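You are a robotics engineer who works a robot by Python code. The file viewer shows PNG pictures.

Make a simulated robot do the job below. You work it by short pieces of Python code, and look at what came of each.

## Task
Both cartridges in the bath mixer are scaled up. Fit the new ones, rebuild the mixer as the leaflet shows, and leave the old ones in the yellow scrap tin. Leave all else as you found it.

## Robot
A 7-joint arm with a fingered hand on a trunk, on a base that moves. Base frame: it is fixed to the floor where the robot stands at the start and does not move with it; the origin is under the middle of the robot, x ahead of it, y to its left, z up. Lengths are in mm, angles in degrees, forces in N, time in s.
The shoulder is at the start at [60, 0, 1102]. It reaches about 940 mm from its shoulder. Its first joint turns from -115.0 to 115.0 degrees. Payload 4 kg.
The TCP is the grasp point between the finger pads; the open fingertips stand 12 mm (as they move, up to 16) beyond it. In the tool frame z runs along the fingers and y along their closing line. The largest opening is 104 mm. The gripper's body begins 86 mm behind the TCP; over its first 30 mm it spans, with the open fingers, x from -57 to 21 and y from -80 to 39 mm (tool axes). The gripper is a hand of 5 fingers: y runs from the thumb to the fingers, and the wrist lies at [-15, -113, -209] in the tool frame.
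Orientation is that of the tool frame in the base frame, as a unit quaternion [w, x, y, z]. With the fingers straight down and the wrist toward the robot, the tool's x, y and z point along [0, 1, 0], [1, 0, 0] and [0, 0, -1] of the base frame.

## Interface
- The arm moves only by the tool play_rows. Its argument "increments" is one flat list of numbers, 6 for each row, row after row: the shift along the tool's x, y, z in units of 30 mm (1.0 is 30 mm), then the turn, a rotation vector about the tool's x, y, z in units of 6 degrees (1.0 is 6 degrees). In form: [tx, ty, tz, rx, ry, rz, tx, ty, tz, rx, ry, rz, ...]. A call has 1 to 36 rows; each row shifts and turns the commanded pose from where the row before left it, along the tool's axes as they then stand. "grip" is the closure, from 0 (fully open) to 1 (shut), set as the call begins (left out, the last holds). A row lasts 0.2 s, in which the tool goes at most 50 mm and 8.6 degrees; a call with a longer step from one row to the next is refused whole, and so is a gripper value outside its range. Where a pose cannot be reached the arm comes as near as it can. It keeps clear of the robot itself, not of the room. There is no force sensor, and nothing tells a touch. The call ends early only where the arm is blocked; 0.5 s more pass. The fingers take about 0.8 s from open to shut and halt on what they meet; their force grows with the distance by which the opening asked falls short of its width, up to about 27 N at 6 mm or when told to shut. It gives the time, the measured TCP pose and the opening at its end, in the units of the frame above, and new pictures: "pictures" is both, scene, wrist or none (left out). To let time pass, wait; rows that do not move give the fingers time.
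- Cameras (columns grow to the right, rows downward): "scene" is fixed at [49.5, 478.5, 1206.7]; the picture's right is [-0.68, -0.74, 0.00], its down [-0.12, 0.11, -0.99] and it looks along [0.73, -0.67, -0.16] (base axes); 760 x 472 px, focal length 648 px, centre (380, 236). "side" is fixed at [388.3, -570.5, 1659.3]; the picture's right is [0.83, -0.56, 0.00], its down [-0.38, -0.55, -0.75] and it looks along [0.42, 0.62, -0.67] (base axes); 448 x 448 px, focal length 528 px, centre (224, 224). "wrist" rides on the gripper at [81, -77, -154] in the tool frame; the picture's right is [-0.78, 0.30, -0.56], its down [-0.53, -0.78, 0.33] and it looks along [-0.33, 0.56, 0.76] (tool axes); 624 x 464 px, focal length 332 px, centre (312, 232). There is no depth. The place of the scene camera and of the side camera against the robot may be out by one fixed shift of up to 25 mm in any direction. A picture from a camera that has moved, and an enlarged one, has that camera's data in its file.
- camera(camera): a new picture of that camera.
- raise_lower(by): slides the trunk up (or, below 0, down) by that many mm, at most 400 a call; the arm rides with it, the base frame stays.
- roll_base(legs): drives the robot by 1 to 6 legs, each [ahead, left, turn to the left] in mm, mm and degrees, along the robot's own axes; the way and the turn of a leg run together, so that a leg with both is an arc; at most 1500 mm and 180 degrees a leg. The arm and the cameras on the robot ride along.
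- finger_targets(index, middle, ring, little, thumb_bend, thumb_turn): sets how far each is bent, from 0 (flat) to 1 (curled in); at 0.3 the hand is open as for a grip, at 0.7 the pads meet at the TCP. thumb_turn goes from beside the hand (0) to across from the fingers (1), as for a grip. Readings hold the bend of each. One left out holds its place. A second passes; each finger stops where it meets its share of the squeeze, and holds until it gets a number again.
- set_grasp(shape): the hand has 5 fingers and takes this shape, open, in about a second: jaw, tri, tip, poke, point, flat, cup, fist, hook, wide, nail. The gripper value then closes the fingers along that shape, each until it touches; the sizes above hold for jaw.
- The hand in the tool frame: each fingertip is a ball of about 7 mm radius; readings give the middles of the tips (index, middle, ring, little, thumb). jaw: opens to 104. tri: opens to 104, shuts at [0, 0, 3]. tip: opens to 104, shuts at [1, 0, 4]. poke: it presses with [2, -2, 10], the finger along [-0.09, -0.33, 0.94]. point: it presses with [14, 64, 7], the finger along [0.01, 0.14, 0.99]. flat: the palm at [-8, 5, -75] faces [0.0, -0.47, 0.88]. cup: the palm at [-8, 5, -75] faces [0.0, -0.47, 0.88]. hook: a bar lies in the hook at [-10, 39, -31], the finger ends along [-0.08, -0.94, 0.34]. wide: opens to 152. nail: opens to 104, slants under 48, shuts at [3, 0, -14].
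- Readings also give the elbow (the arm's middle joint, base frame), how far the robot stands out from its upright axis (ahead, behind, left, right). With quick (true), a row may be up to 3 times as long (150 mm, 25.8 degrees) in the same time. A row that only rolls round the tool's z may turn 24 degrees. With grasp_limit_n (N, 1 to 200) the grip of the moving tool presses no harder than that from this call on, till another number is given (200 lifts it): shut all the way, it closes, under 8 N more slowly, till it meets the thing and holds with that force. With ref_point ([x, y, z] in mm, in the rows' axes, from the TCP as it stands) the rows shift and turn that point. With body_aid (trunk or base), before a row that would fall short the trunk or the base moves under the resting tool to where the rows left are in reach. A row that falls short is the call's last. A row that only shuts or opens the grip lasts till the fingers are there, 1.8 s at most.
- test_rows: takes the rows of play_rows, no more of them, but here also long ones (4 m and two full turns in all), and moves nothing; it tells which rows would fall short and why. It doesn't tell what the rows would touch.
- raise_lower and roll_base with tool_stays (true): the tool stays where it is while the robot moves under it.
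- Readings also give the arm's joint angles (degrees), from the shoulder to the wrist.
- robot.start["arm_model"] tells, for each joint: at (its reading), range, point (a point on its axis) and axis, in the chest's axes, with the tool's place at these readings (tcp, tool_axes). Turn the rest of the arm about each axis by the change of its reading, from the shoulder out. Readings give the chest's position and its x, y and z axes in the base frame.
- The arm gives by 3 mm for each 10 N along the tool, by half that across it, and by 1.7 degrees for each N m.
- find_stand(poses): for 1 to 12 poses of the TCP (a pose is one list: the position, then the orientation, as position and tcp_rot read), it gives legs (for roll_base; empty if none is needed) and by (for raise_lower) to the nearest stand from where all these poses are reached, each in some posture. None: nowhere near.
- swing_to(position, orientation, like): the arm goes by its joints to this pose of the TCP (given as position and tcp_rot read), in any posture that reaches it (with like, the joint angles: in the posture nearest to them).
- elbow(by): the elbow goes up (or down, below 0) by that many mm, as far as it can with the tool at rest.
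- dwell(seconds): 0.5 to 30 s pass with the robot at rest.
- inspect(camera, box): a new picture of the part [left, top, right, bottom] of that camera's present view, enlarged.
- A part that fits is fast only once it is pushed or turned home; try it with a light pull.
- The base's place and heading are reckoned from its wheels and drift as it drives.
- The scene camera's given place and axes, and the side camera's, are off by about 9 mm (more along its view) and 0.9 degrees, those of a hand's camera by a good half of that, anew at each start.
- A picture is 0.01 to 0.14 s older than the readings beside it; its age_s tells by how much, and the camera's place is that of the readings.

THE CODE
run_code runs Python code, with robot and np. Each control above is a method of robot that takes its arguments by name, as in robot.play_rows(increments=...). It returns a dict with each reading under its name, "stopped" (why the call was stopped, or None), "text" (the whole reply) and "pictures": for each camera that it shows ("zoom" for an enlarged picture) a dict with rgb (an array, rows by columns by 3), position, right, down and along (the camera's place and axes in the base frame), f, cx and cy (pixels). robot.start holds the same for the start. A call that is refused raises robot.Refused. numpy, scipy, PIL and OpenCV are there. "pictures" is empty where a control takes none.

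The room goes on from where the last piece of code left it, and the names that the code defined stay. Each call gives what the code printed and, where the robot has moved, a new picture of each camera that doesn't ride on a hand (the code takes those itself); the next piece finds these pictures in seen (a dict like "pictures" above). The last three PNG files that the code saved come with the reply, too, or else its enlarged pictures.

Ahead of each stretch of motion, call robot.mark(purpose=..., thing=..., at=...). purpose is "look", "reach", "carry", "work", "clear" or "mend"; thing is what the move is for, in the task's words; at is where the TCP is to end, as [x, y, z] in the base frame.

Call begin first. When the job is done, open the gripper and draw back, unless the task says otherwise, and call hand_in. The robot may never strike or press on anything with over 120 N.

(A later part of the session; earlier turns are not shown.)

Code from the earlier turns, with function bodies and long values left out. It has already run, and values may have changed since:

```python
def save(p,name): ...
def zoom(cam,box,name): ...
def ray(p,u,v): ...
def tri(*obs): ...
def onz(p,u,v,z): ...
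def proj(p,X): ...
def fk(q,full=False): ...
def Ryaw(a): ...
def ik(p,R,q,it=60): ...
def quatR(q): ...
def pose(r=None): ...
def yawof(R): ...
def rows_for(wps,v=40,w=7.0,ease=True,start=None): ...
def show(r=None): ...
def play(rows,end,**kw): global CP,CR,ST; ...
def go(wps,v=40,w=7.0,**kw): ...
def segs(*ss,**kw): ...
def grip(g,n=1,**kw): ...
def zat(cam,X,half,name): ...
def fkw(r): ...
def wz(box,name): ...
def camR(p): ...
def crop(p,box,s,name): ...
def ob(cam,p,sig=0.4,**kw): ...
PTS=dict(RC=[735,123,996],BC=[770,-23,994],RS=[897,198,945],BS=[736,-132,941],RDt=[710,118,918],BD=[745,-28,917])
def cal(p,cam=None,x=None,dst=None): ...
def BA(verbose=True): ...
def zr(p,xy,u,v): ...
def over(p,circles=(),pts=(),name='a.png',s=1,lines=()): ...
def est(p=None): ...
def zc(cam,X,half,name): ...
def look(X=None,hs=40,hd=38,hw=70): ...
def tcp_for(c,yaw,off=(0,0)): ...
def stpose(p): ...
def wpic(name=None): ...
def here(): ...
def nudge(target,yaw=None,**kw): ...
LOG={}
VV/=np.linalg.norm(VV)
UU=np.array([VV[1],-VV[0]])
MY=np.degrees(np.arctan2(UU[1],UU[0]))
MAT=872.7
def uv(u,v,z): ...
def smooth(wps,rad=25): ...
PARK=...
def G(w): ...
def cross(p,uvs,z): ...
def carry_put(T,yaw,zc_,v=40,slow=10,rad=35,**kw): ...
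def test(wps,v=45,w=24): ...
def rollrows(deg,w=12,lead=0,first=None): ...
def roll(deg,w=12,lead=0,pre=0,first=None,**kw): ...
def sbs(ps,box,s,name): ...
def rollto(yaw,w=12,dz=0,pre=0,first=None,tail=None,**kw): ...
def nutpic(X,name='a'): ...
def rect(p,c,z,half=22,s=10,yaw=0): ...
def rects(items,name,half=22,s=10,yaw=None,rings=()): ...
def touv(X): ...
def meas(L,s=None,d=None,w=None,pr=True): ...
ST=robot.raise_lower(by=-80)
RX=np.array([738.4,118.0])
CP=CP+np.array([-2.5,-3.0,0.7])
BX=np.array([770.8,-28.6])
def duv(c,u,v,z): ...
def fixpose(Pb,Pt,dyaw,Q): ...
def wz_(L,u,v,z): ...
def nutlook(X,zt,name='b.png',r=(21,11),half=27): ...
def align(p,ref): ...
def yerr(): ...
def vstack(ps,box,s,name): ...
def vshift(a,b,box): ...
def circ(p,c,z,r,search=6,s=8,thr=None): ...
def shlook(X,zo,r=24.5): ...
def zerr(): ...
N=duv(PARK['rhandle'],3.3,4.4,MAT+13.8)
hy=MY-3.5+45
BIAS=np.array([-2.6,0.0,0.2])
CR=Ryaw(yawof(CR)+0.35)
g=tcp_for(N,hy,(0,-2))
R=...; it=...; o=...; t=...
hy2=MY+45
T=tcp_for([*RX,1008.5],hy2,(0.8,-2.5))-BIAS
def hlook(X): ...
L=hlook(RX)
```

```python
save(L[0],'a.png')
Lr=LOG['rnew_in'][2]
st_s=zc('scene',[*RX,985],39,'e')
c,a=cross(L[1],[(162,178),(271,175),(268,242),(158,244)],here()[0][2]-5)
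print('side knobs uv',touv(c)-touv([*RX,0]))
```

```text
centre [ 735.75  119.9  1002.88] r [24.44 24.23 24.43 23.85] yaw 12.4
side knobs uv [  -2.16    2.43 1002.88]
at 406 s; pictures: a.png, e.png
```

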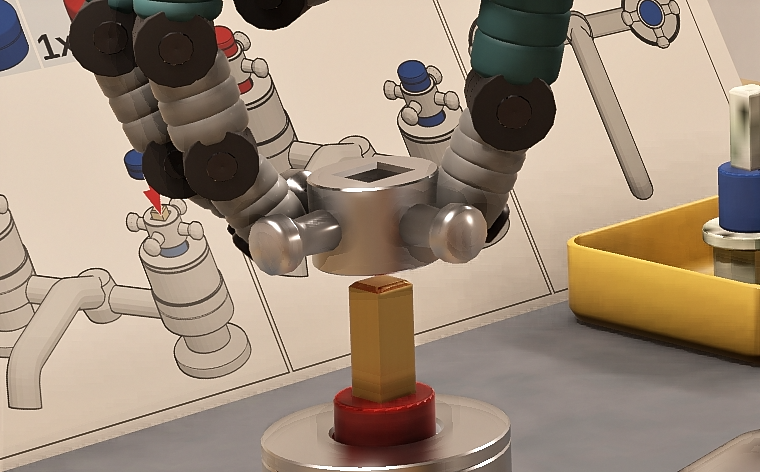

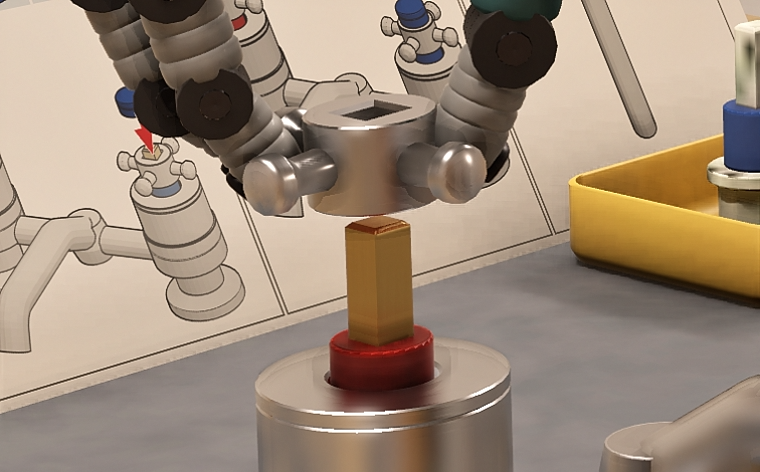

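```python
H=meas(L,(372,172),None,(349,200));print('hole',touv(H)-touv([*RX,0]))
print('stem scene',zr(L[0],RX,380.5,283),'hub',zr(L[0],RX,372,172),zr(L[0],RX,372.5,260))
print('stem side',zr(L[1],RX,234.5,295),'collar',zr(L[1],RX,236,312),'knobs',zr(L[1],RX,214.7,209.7))
cw_=circ(L[2],RX,955.2,24.6);print('shroud by wrist',cw_,circ(L[1],RX,955.2,24.6))
for a,b in[((277,245),(158,244)),((461,234),(268,242))]:pass
K=[tri((cal(L[0]),277,245),(cal(L[1]),162,178),(cal(L[2]),257,63)),tri((cal(L[0]),461,234),(cal(L[1]),158,244),(cal(L[2]),177,264))]
for k in K:print(touv(k[0])-touv([*RX,0]),k[1])
print(tri((cal(L[1]),271,175),(cal(L[2]),438,171)))
```

```text
X [ 736.28  120.15 1011.86] res [0.3, 0.3] in tool [ 1.73 -3.53 -3.99] tcp [ 739.64  122.2  1007.88]
hole [  -1.6     2.56 1011.86]
stem scene (np.float64(988.1), 0.2) hub (np.float64(1011.3), 1.2) (np.float64(993.0), 1.6)
stem side (np.float64(966.0), -0.4) collar (np.float64(958.5), -0.4) knobs (np.float64(1003.2), 3.3)
shroud by wrist [ 1.  -0.5] [0.75 0.5 ]
[  -2.27   27.18 1002.33] [0.3, 0.3, 0.5]
[ -26.72    2.54 1003.36] [0.3, 0.3, 0.2]
(array([ 759.76,  124.31, 1003.45]), [0.5, 0.5])
at 406 s; pictures: none, as the robot has not moved
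```

```python
P=CP+np.r_[1.9*UU-2.9*VV,-4.0]
go([(P,CR)],v=3);est()
L=hlook(RX);save(L[0],'c.png')
```

```text
t 407.0 pos [ 743.3  117.5 1003.7] cmd [ 745.5   117.27 1004.3 ] yaw 57.4/57.7 tilt [0.14 0.08] w 24.3 stop None
   tips [8.3, 16.1, 4.4] [-8.7, 19.3, 4.0] [0.8, -22.2, 3.2] q [12.4, 22.3, 22.5, 91.6, 27.7, 46.2, -66.3]
  rd [-2.2   0.23 -0.6 ] fk [-2.81  1.78  0.08] cam [-1.46  1.26 -1.09] rot [ 0.08 -0.14 -0.32] [ 0.15 -0.02 -0.24] [ 0.1  -0.04 -0.17]
at 407 s; pictures: scene, side, b.png, d.png, c.png
```

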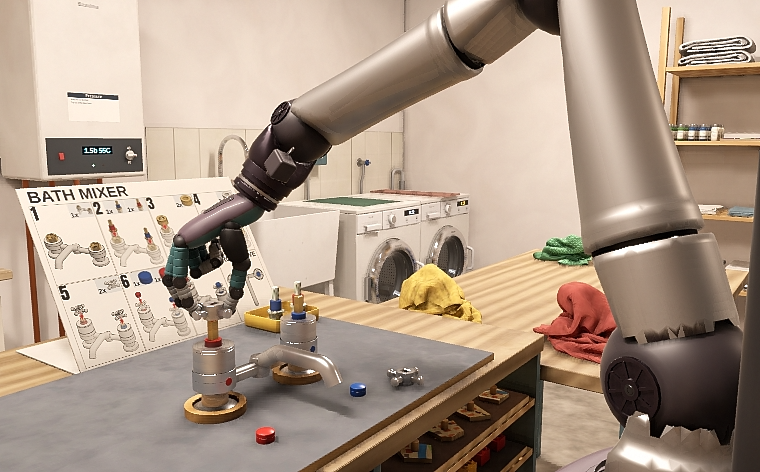

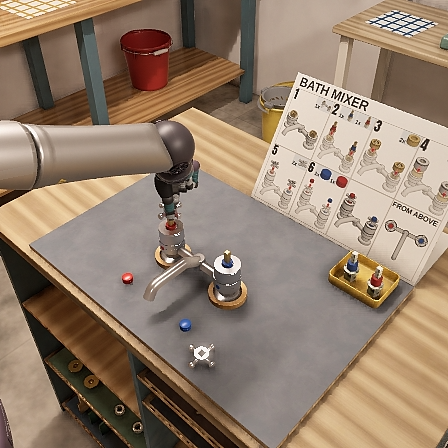

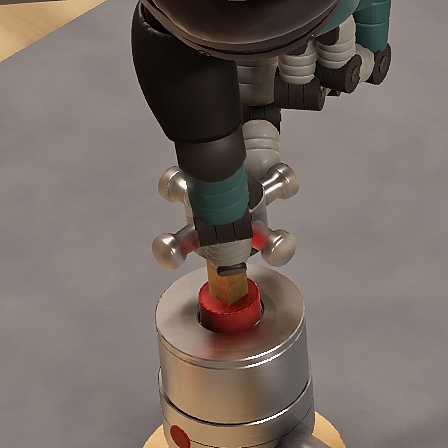

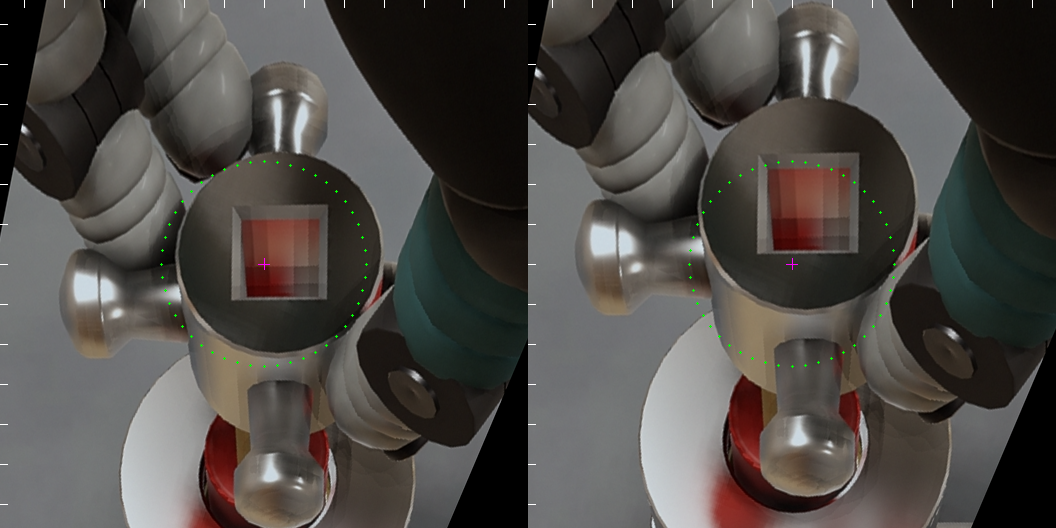

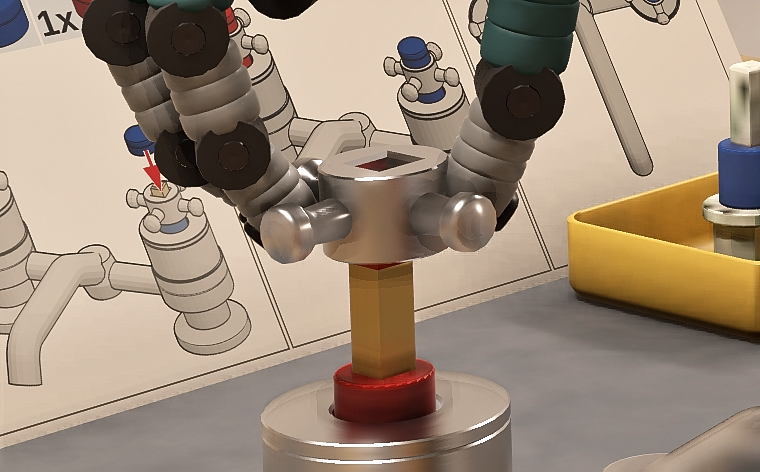

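```python
print('scene hub',zr(L[0],RX,383.5,200),'side knobs',zr(L[1],RX,226.5,216))
P=CP+np.r_[-0.6*UU+1.2*VV,-0.3]
go([(P,CR)],v=3);est()
L=hlook(RX);save(L[0],'c.png')
```

```text
scene hub (np.float64(1000.5), -0.8) side knobs (np.float64(997.4), -2.0)
t 407.2 pos [ 743.3  117.6 1003.6] cmd [ 744.65  118.31 1004.  ] yaw 57.4/57.7 tilt [0.14 0.08] w 24.3 stop None
   tips [8.3, 16.1, 4.4] [-8.7, 19.3, 4.0] [0.8, -22.2, 3.2] q [12.4, 22.3, 22.5, 91.6, 27.7, 46.1, -66.3]
  rd [-1.35 -0.71 -0.4 ] fk [-1.65  0.68  0.5 ] cam [-0.65  0.32 -0.85] rot [ 0.08 -0.14 -0.32] [ 0.15 -0.11 -0.3 ] [ 0.09 -0.07 -0.16]
at 407 s; pictures: scene, side, b.png, d.png, c.png
```

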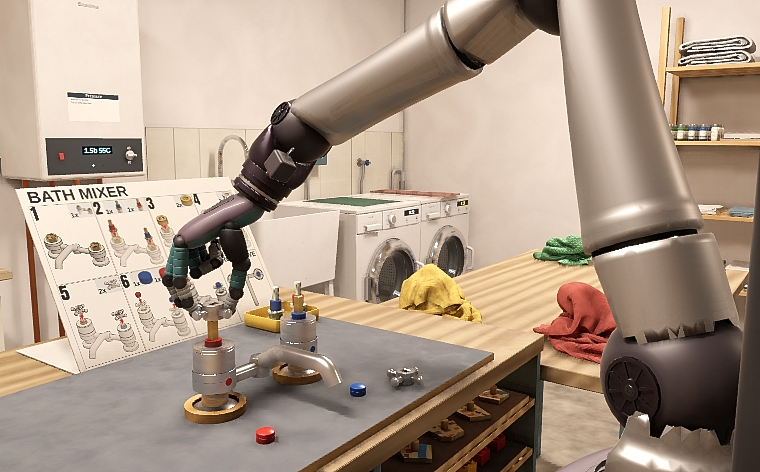

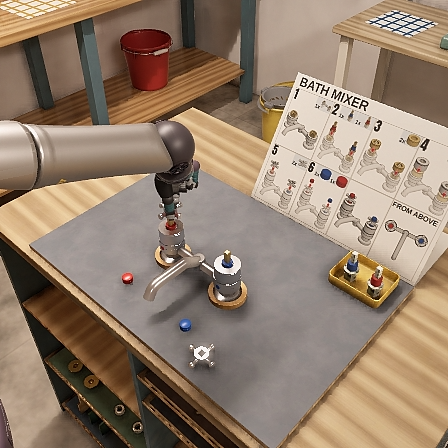

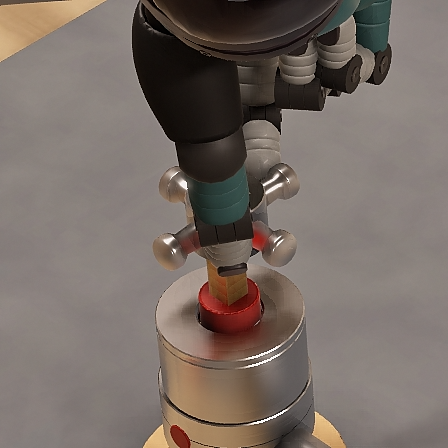

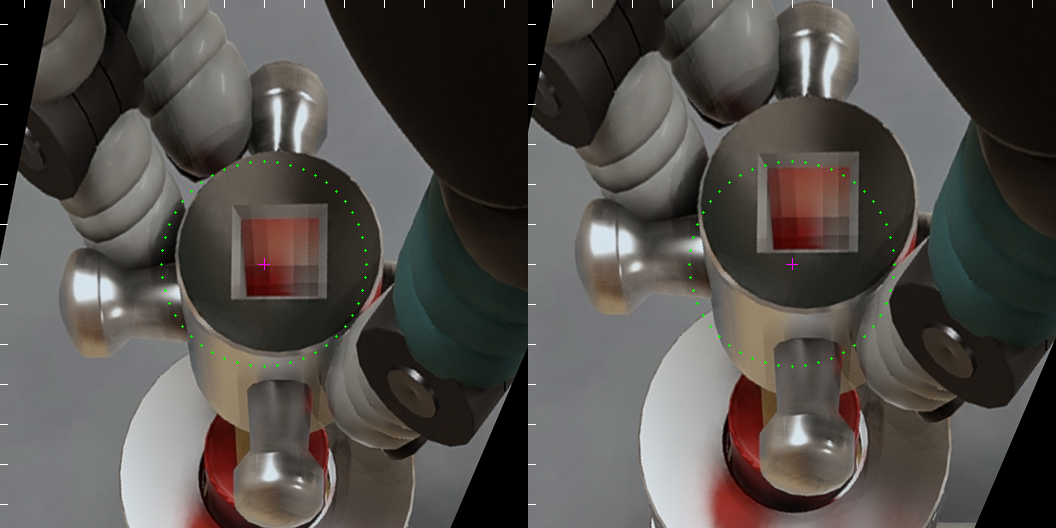

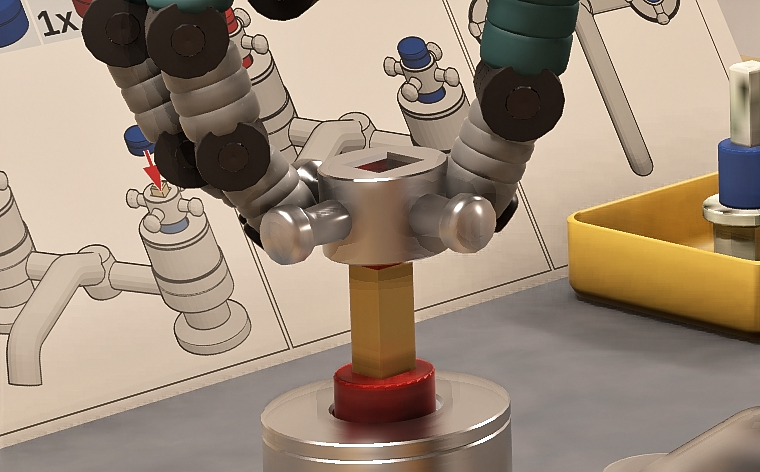

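```python
print(CP, here(), zerr())
print(LOG.keys(), PARK, PTS)
```

```text
[ 744.65  118.31 1004.  ] (array([ 743.44,  118.41, 1003.75]), array([[-0.84,  0.54,  0.  ],
       [ 0.54,  0.84,  0.  ],
       [-0.  ,  0.  , -1.  ]])) -0.2494348180449606
dict_keys(['bcap_grip', 'bcap_up', 'bcap_put', 'bcap_free', 'bh_grip', 'bh_up', 'bh_put', 'bh_free', 'bs_grip', 'bs_up', 'bs_put', 'bs_free', 'bn_up', 'bn_put', 'bn_free', 'bold_pre', 'bold_grip', 'bold_up', 'rcap_grip', 'rcap_up', 'rcap_put', 'rcap_free', 'rh_grip', 'rh_up', 'rh_put', 'rh_free', 'rs_grip', 'rs_up', 'rs_put', 'rs_free', 'rn_up', 'rn_put', 'rn_free', 'rold_pre', 'rold_grip', 'rold_up', 'bnew_grip', 'bnew_in', 'rnew_grip', 'rnew_in', 'rn_grip2', 'bn_grip2']) {'bcap': array([667.61, -46.35, 872.7 ]), 'bhandle': array([ 653.71, -121.23,  872.7 ]), 'bshroud': array([ 842.98, -119.63,  872.7 ]), 'bnut': array([904.07, -49.5 , 872.7 ]), 'rcap': array([631.37, 114.62, 872.7 ]), 'rhandle': array([608.93, 191.57, 872.7 ]), 'rshroud': array([691.24, 235.72, 872.7 ]), 'rnut': array([787.22, 241.95, 872.7 ])} {'RC': array([738.45, 117.81, 994.12]), 'BC': array([771.3 , -28.7 , 994.39]), 'RS': array([900.52, 193.4 , 942.4 ]), 'BS': array([ 735.61, -138.14,  943.12]), 'RDt': array([712.74, 112.17, 916.91]), 'BD': array([745.89, -34.44, 917.13]), 'bcap': array([665.1 , -48.13, 884.04]), 'BT': array([771.29, -28.5 , 989.17]), 'RC2': array([738.54, 117.57, 994.04]), 'RT': array([738.22, 117.61, 988.11]), 'RT2': array([738.42, 117.63, 988.27])}
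at 407 s; pictures: none, as the robot has not moved
```

```python
L=look([*RX[:2],990],hs=40,hd=38,hw=62)
print(here()[0], touv(here()[0])-touv([*RX[:2],0]))
```

```text
[ 743.44  118.41 1003.75] [   5.     -0.71 1003.75]
at 407 s; pictures: a.png, b.png, c.png
```

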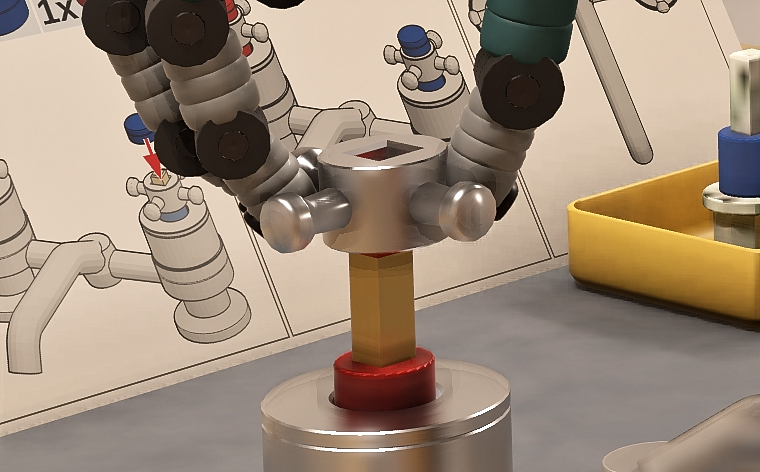

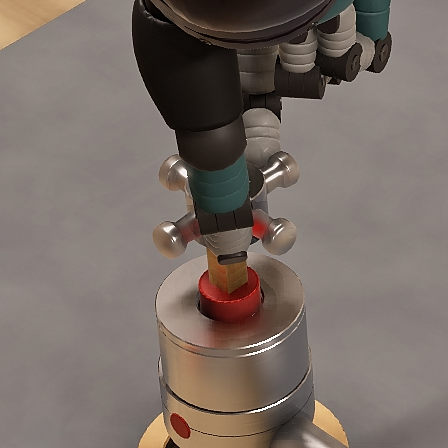

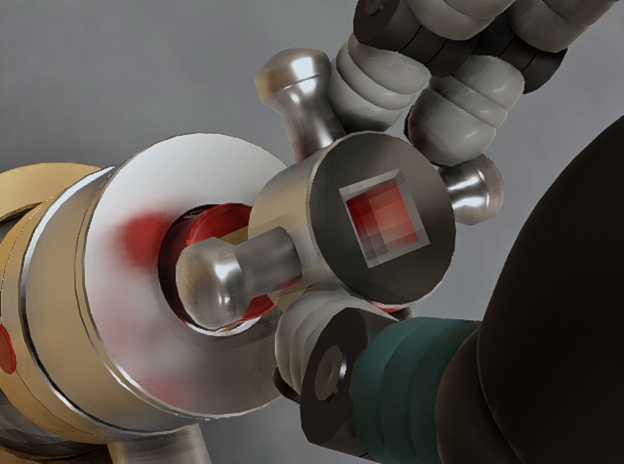

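```python
robot.mark(purpose="carry",thing="cross handle (red side)",at=[743.5,118.4,977.7])
go([(CP+[0,0,-8],CR)],v=2.5)
print(here()[0],zerr(),ST.get('opening'))
L=look([*RX[:2],985],hs=40,hd=38,hw=62)
```

```text
t 408.4 pos [742.7 118.8 994.5] cmd [744.65 118.31 996.  ] yaw 57.5/57.7 tilt [0.06 0.22] w 24.1 stop None
   tips [8.3, 16.1, 4.4] [-8.7, 19.3, 4.0] [0.8, -22.2, 3.2] q [12.5, 22.7, 22.7, 92.6, 28.1, 44.9, -67.1]
[742.42 119.45 995.23] -0.7659053256297739 None
at 408 s; pictures: scene, side, a.png, b.png, c.png
```

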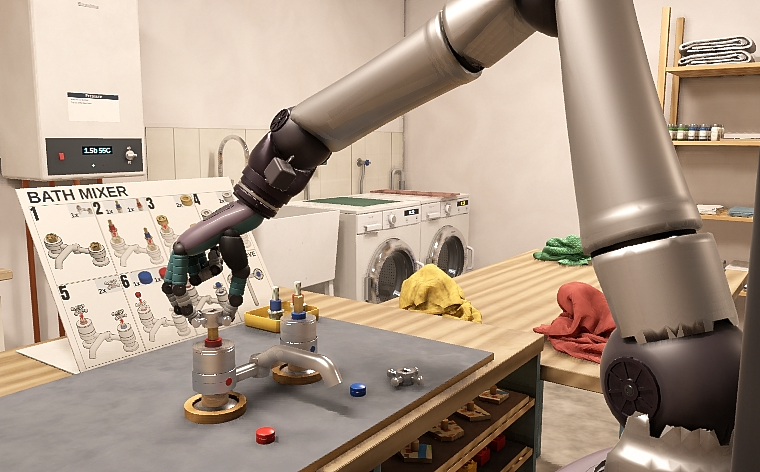

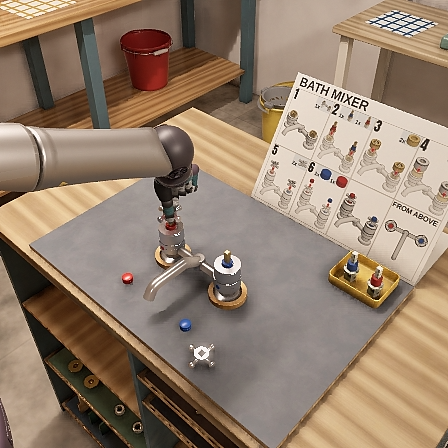

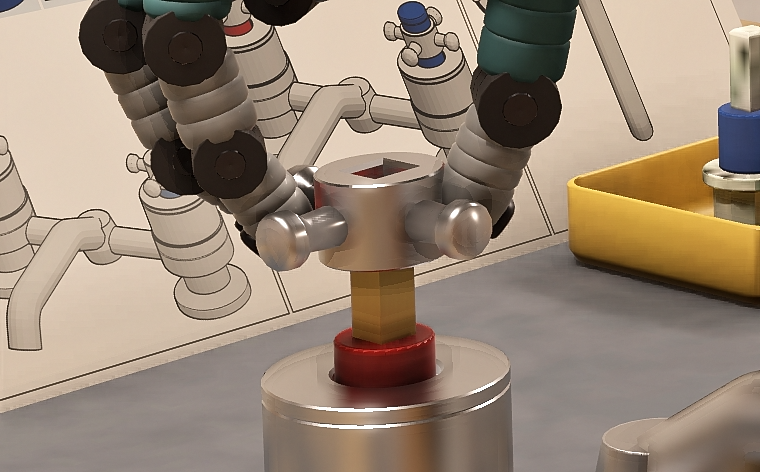

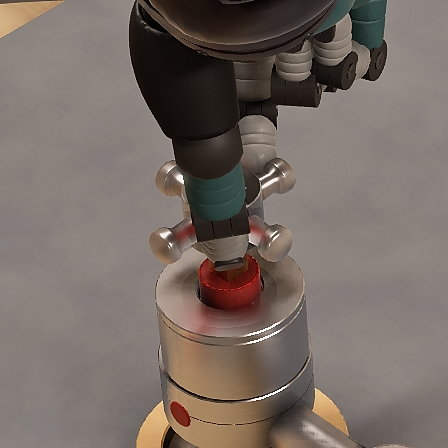

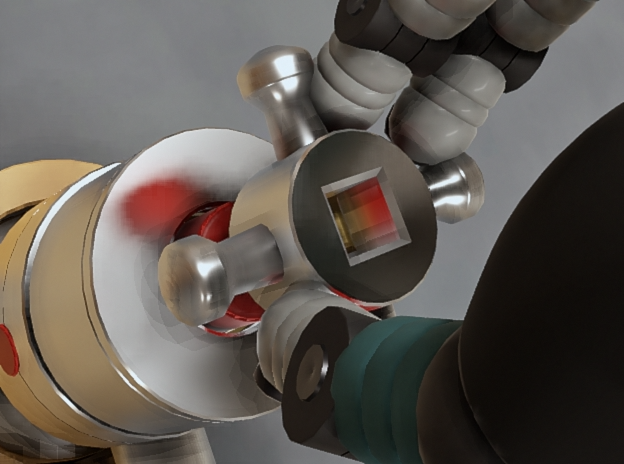

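```python
p1=duv(CP,0.6,-0.7,990);p2=duv(CP,0.6,-0.7,976.5)
go([(p1,CR),(p2,CR)],v=4)
print(here()[0],zerr())
L=look([*RX[:2],975],hs=40,hd=38,hw=62)
print(LOG['rh_grip'][0][0],LOG['rh_grip'][1])
```

```text
t 410.0 pos [743.  118.9 979. ] cmd [745.39 117.76 976.5 ] yaw 57.5/57.7 tilt [0.06 0.22] w 24.7 stop None
   tips [8.3, 16.1, 4.4] [-8.7, 19.3, 4.0] [1.4, -22.1, 2.9] q [12.8, 24.2, 23.1, 94.0, 28.7, 42.4, -68.9]
[742.76 119.21 977.95] 1.4481520955540645
[741.45 118.98 975.25] [740.81 121.71 975.47]
at 410 s; pictures: scene, side, a.png, b.png, c.png
```

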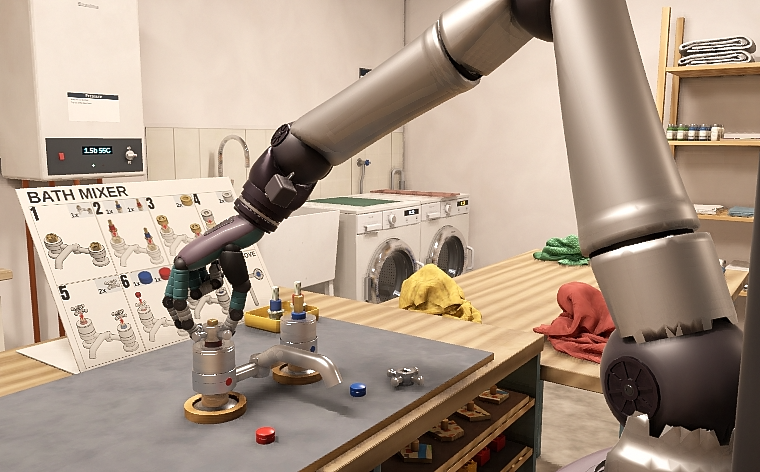

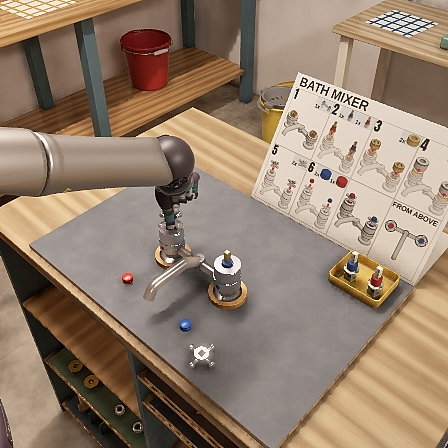

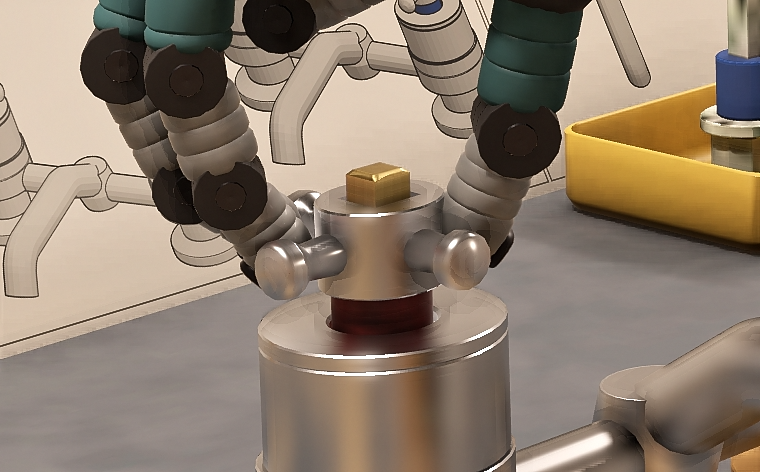

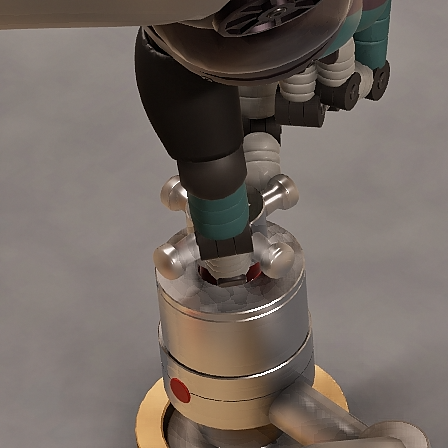

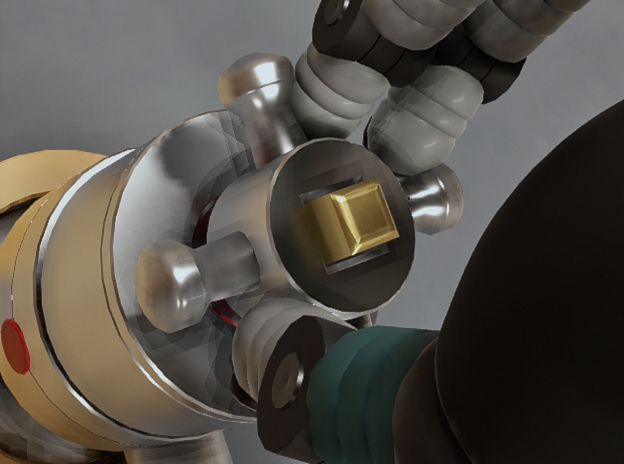

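```python
p0=LOG['rh_grip'][2][0];p1=L[0]
print(p0['f'],p0['cx'],p0['cy'],p1['f'],p1['cx'],p1['cy'])
a=align(p1,p0)
sbs([p0,a if isinstance(a,dict) else {'rgb':a}],(230,120,540,400),2,'a.png')
```

```text
3825.6 1365.3 -306.8 3825.6 1365.3 -324.5
at 410 s; pictures: a.png
```

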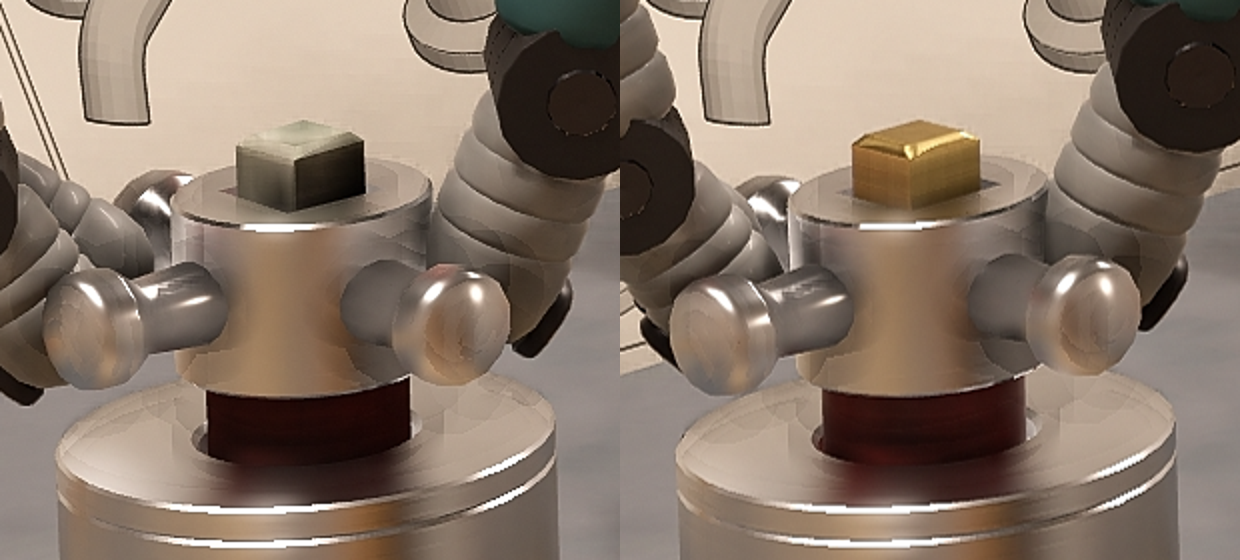

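```python
LOG['rh_in']=(here(),CP.copy(),L)
H=duv(PARK['bhandle'],0,-0.3,MAT+10)
a=zc('scene',H,40,'a');b=zc('side',H,38,'b')
print(H, LOG['bh_put'][0][0],LOG['bh_put'][1],yawof(LOG['bh_put'][0][1]), LOG['bh_grip'][0][0],yawof(LOG['bh_grip'][0][1]))
print(LOG['rh_put'][0][0],PARK['rhandle'])
rects([(b,H,MAT+17),(b,H,MAT+8.8),(LOG['bh_free'][2][2],H,MAT+17)],'c.png',half=33,s=6,rings=[12.8])
```

```text
[ 653.78 -121.52  882.7 ] [ 653.91 -120.99  886.29] [ 655.01 -120.43  884.8 ] 58.16382549587947 [772.41 -27.69 977.89] 58.160473184879955
[609.43 191.98 885.27] [608.93 191.57 872.7 ]
at 410 s; pictures: a.png, b.png, c.png
```

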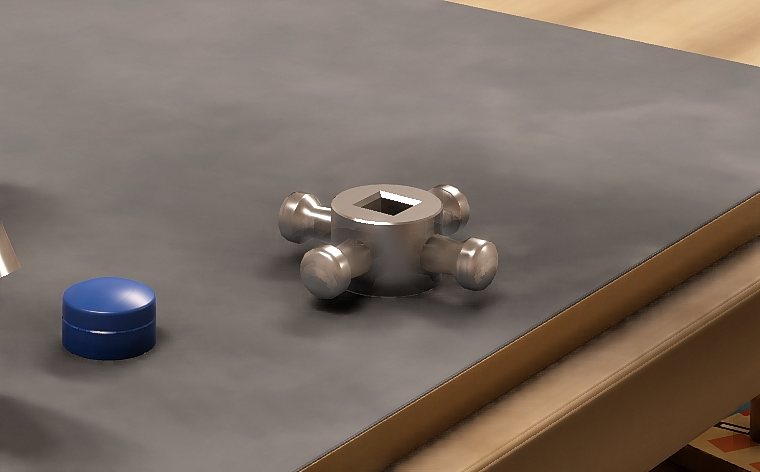

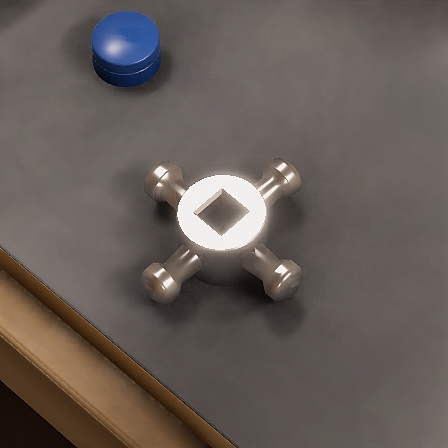

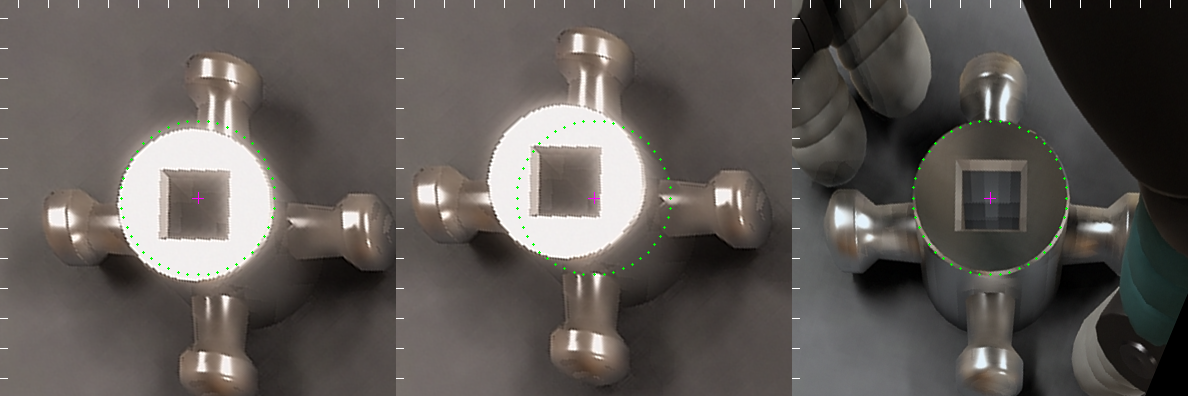

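```python
robot.mark(purpose="clear",thing="cross handle (red side)",at=[745,118,1015])
grip(G(52))
T=tcp_for(np.r_[H[:2],MAT+13.8],57.4,(1.0,-2))
robot.mark(purpose="reach",thing="cross handle (blue side)",at=[float(x) for x in T])
Tc=T+[1.2,0.3,0]
w=[(np.r_[CP[:2],1022],57.6),(np.r_[Tc[:2]+[10,25],1005],57.4),(Tc+[0,0,45],57.4),(Tc+[0,0,22],57.4)]
go(smooth(w,22),v=38)
print(T,here()[0])
L=look(H+[0,0,10],hs=45,hd=45,hw=62)
rects([(L[2],H,MAT+17)],'c.png',half=41,s=6,rings=[12.8])
```

```text
t 411.6 pos [743.3 118.4 975.9] cmd [745.39 117.76 976.5 ] yaw 57.5/57.7 tilt [0.03 0.11] w 52.2 stop None
   tips [9.4, 32.8, 3.7] [-8.9, 33.0, 4.1] [0.4, -34.2, 2.5] q [12.8, 24.3, 23.1, 94.2, 28.6, 42.2, -68.9]
t 414.6 pos [ 655.1 -119.9  909. ] cmd [ 656.9  -120.08  908.5 ] yaw 57.4/57.4 tilt [0.14 0.08] w 52.2 stop None
   tips [9.4, 32.8, 3.7] [-8.9, 33.0, 4.1] [0.4, -34.2, 2.5] q [42.1, 24.4, 15.8, 106.1, 39.0, 53.9, -109.8]
[ 655.7  -120.38  886.5 ] [ 654.67 -120.83  909.15]
at 415 s; pictures: scene, side, a.png, b.png, c.png
```

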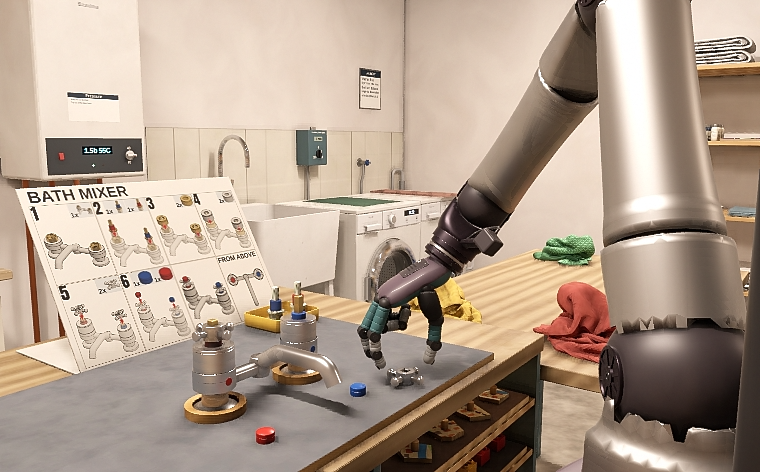

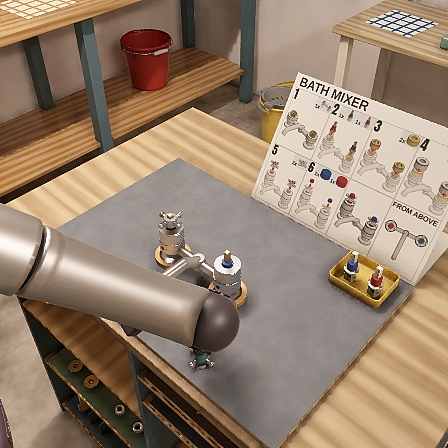

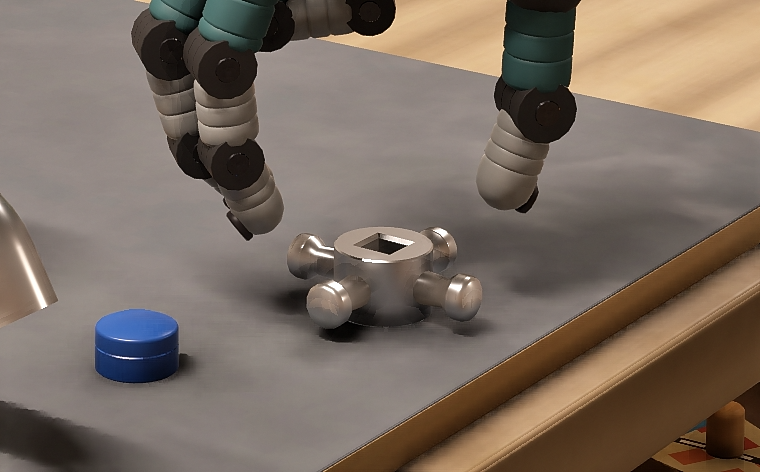

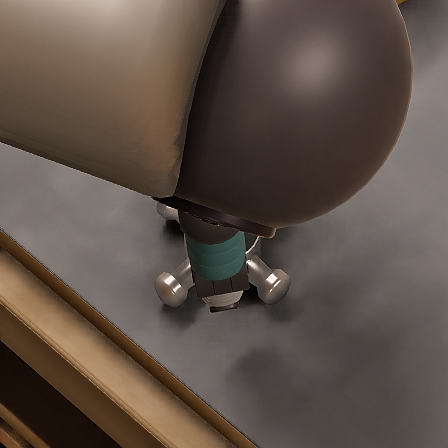

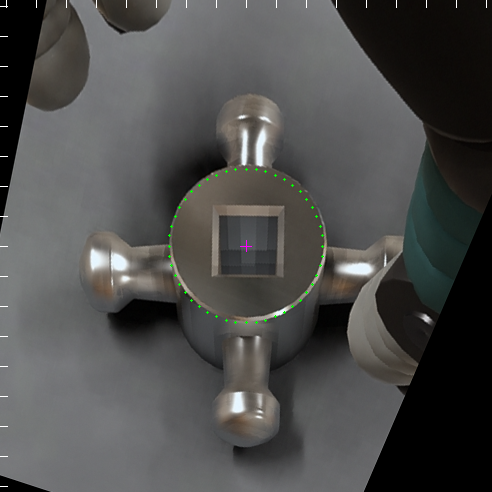

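```python
go([(duv(CP,1.0,0,MAT+13.6),CR)],v=12)
print(here()[0])
grip(1.0,grasp_limit_n=9)
print(here()[0])
L=hlook(H[:2]);LOG['bh_grip2']=(here(),CP.copy(),L)
```

```text
t 415.6 pos [ 656.7 -119.4  886.3] cmd [ 657.87 -119.86  886.3 ] yaw 57.5/57.4 tilt [0.03 0.11] w 52.2 stop None
   tips [9.4, 32.8, 3.7] [-8.9, 33.0, 4.1] [0.4, -34.2, 2.5] q [42.0, 27.2, 16.2, 106.8, 39.7, 51.0, -112.0]
[ 655.97 -119.8   886.68]
t 417.7 pos [ 656.  -119.9  885.6] cmd [ 657.87 -119.86  886.3 ] yaw 57.5/57.4 tilt [0.14 0.08] w 26.8 stop None
   tips [8.1, 16.1, 2.7] [-9.2, 20.5, 3.8] [0.6, -21.8, 2.8] q [42.1, 27.2, 16.1, 106.8, 39.7, 51.1, -112.0]
[ 655.23 -120.84  886.47]
at 418 s; pictures: scene, side, b.png, c.png, d.png
```

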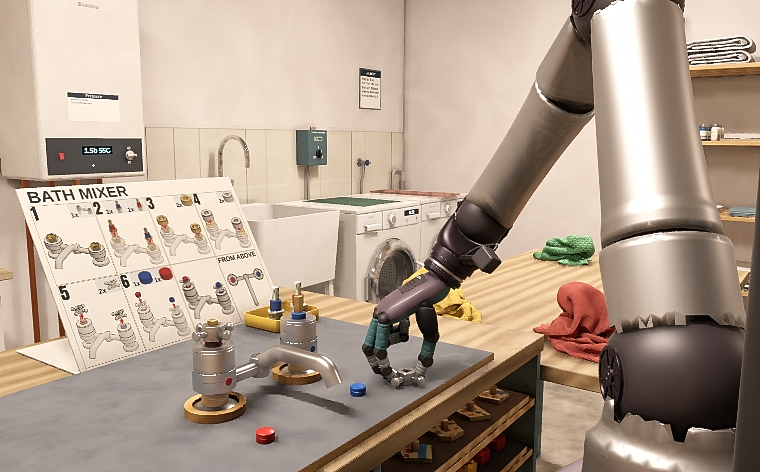

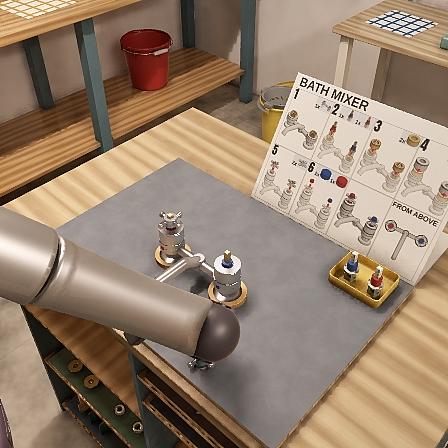

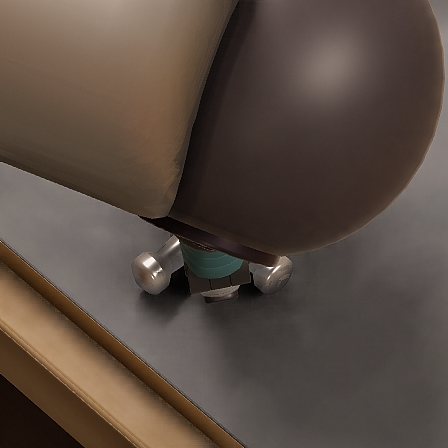

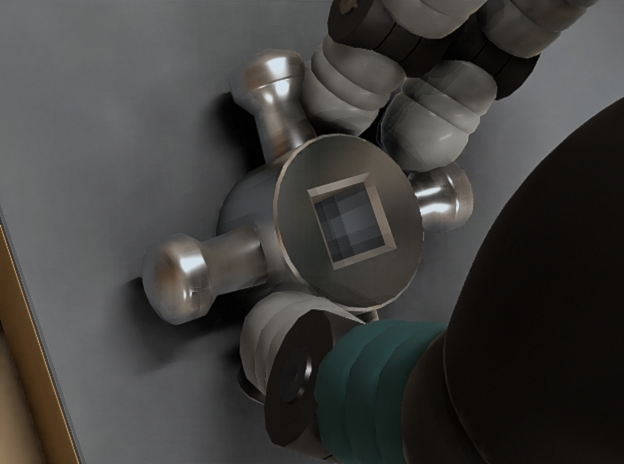

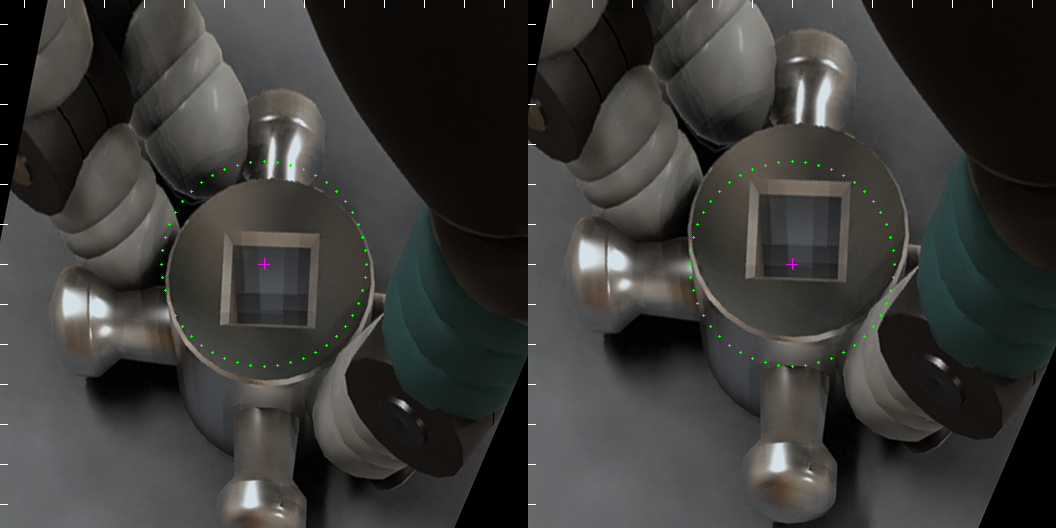

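```python
T=np.array([775.6,-26.9,1006.5])
robot.mark(purpose="carry",thing="cross handle (blue side)",at=[774,-27,978.4])
w=[(np.r_[CP[:2],950],57.4),(np.r_[CP[:2]+[35,25],1020],58.2),(np.r_[T[:2],1022],59.2),(T+[0,0,5],59.2)]
segs((smooth(w,30),32),([(T,59.2)],5))
print(here()[0])
L=hlook(BX[:2])
```

```text
t 420.2 pos [ 773.1  -26.5 1005.8] cmd [ 775.6  -26.9 1006.5] yaw 59.4/59.2 tilt [-0.08  0.14] w 26.5 stop None
   tips [8.4, 15.7, 3.4] [-9.2, 20.5, 3.8] [0.6, -21.8, 2.8] q [25.6, 28.5, 18.8, 81.9, 29.9, 60.4, -82.0]
[ 772.49  -25.97 1006.4 ]
at 420 s; pictures: scene, side, b.png, c.png, d.png
```

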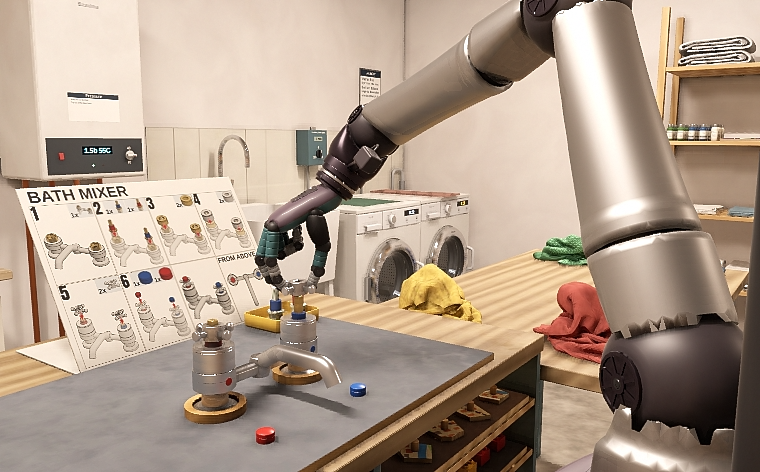

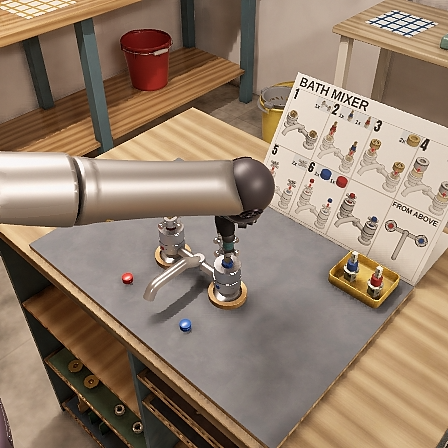

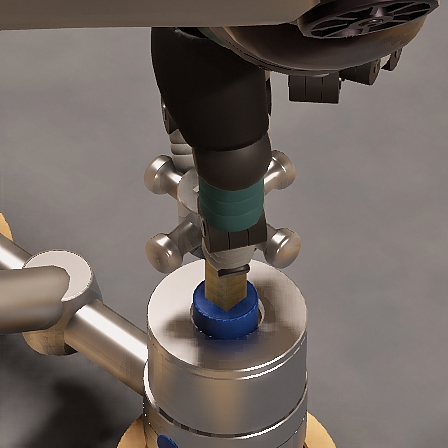

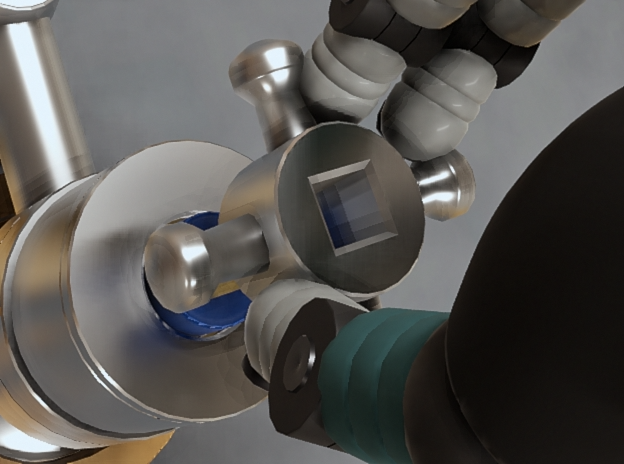

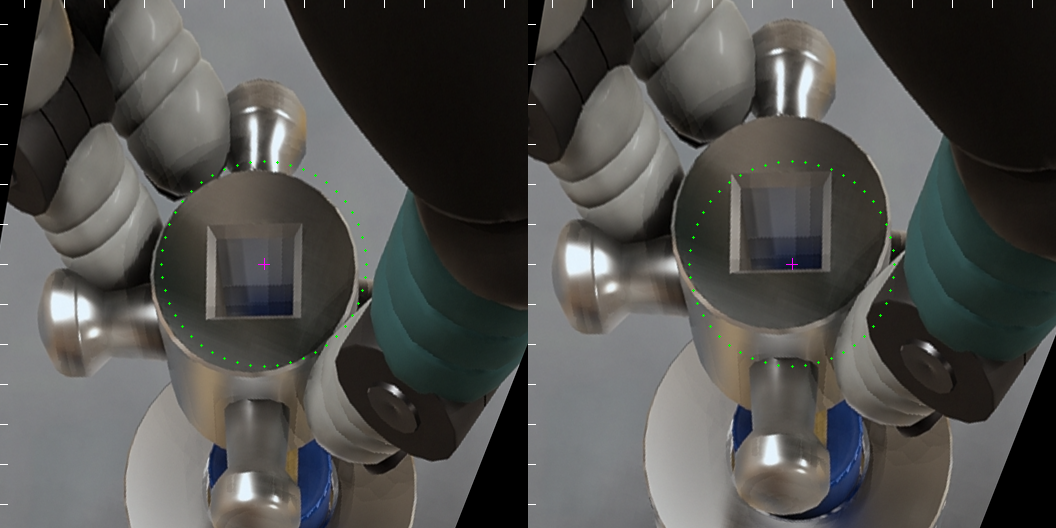

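```python
sbs([L[0]],(230,100,540,380),3,'a.png')
sbs([L[1]],(130,130,320,350),4,'b.png')
```

```text
at 420 s; pictures: a.png, b.png
```

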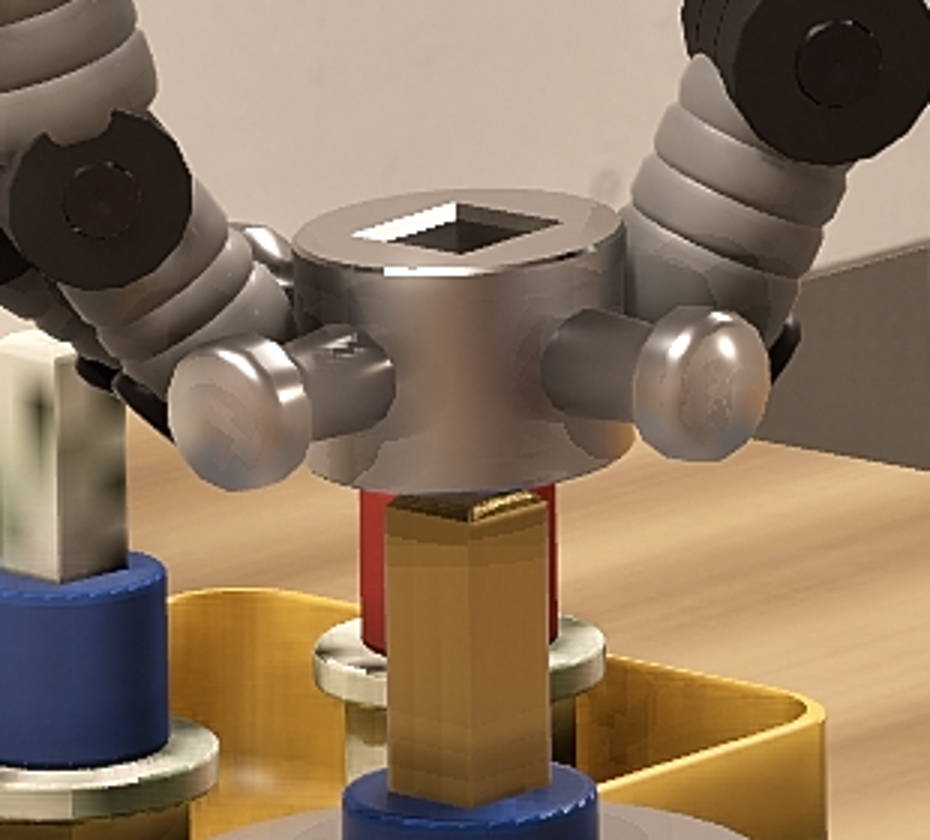

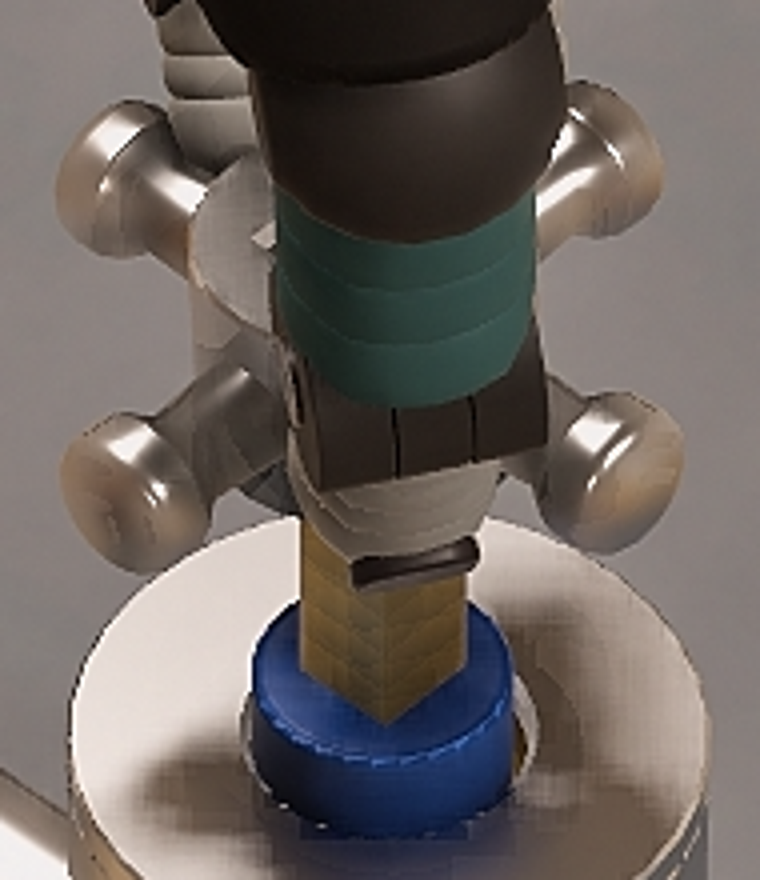

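```python
p1=duv(CP,1.2,-1.0,1004.8);p2=duv(CP,1.2,-1.0,997)
segs(([(p1,CR)],1.5),([(p2,CR)],2.5))
print(here()[0],zerr())
L=look([*BX[:2],985],hs=40,hd=38,hw=62)
```

```text
t 422.2 pos [775.9 -26.4 995.3] cmd [776.99 -27.61 997.  ] yaw 59.4/59.2 tilt [-0.19  0.17] w 27.7 stop None
   tips [8.0, 16.3, 3.2] [-9.2, 20.5, 3.8] [0.0, -21.7, 1.8] q [25.7, 29.5, 18.8, 82.2, 29.9, 59.4, -82.8]
[775.11 -27.26 995.82] -1.1815933247416979
at 422 s; pictures: scene, side, a.png, b.png, c.png
```

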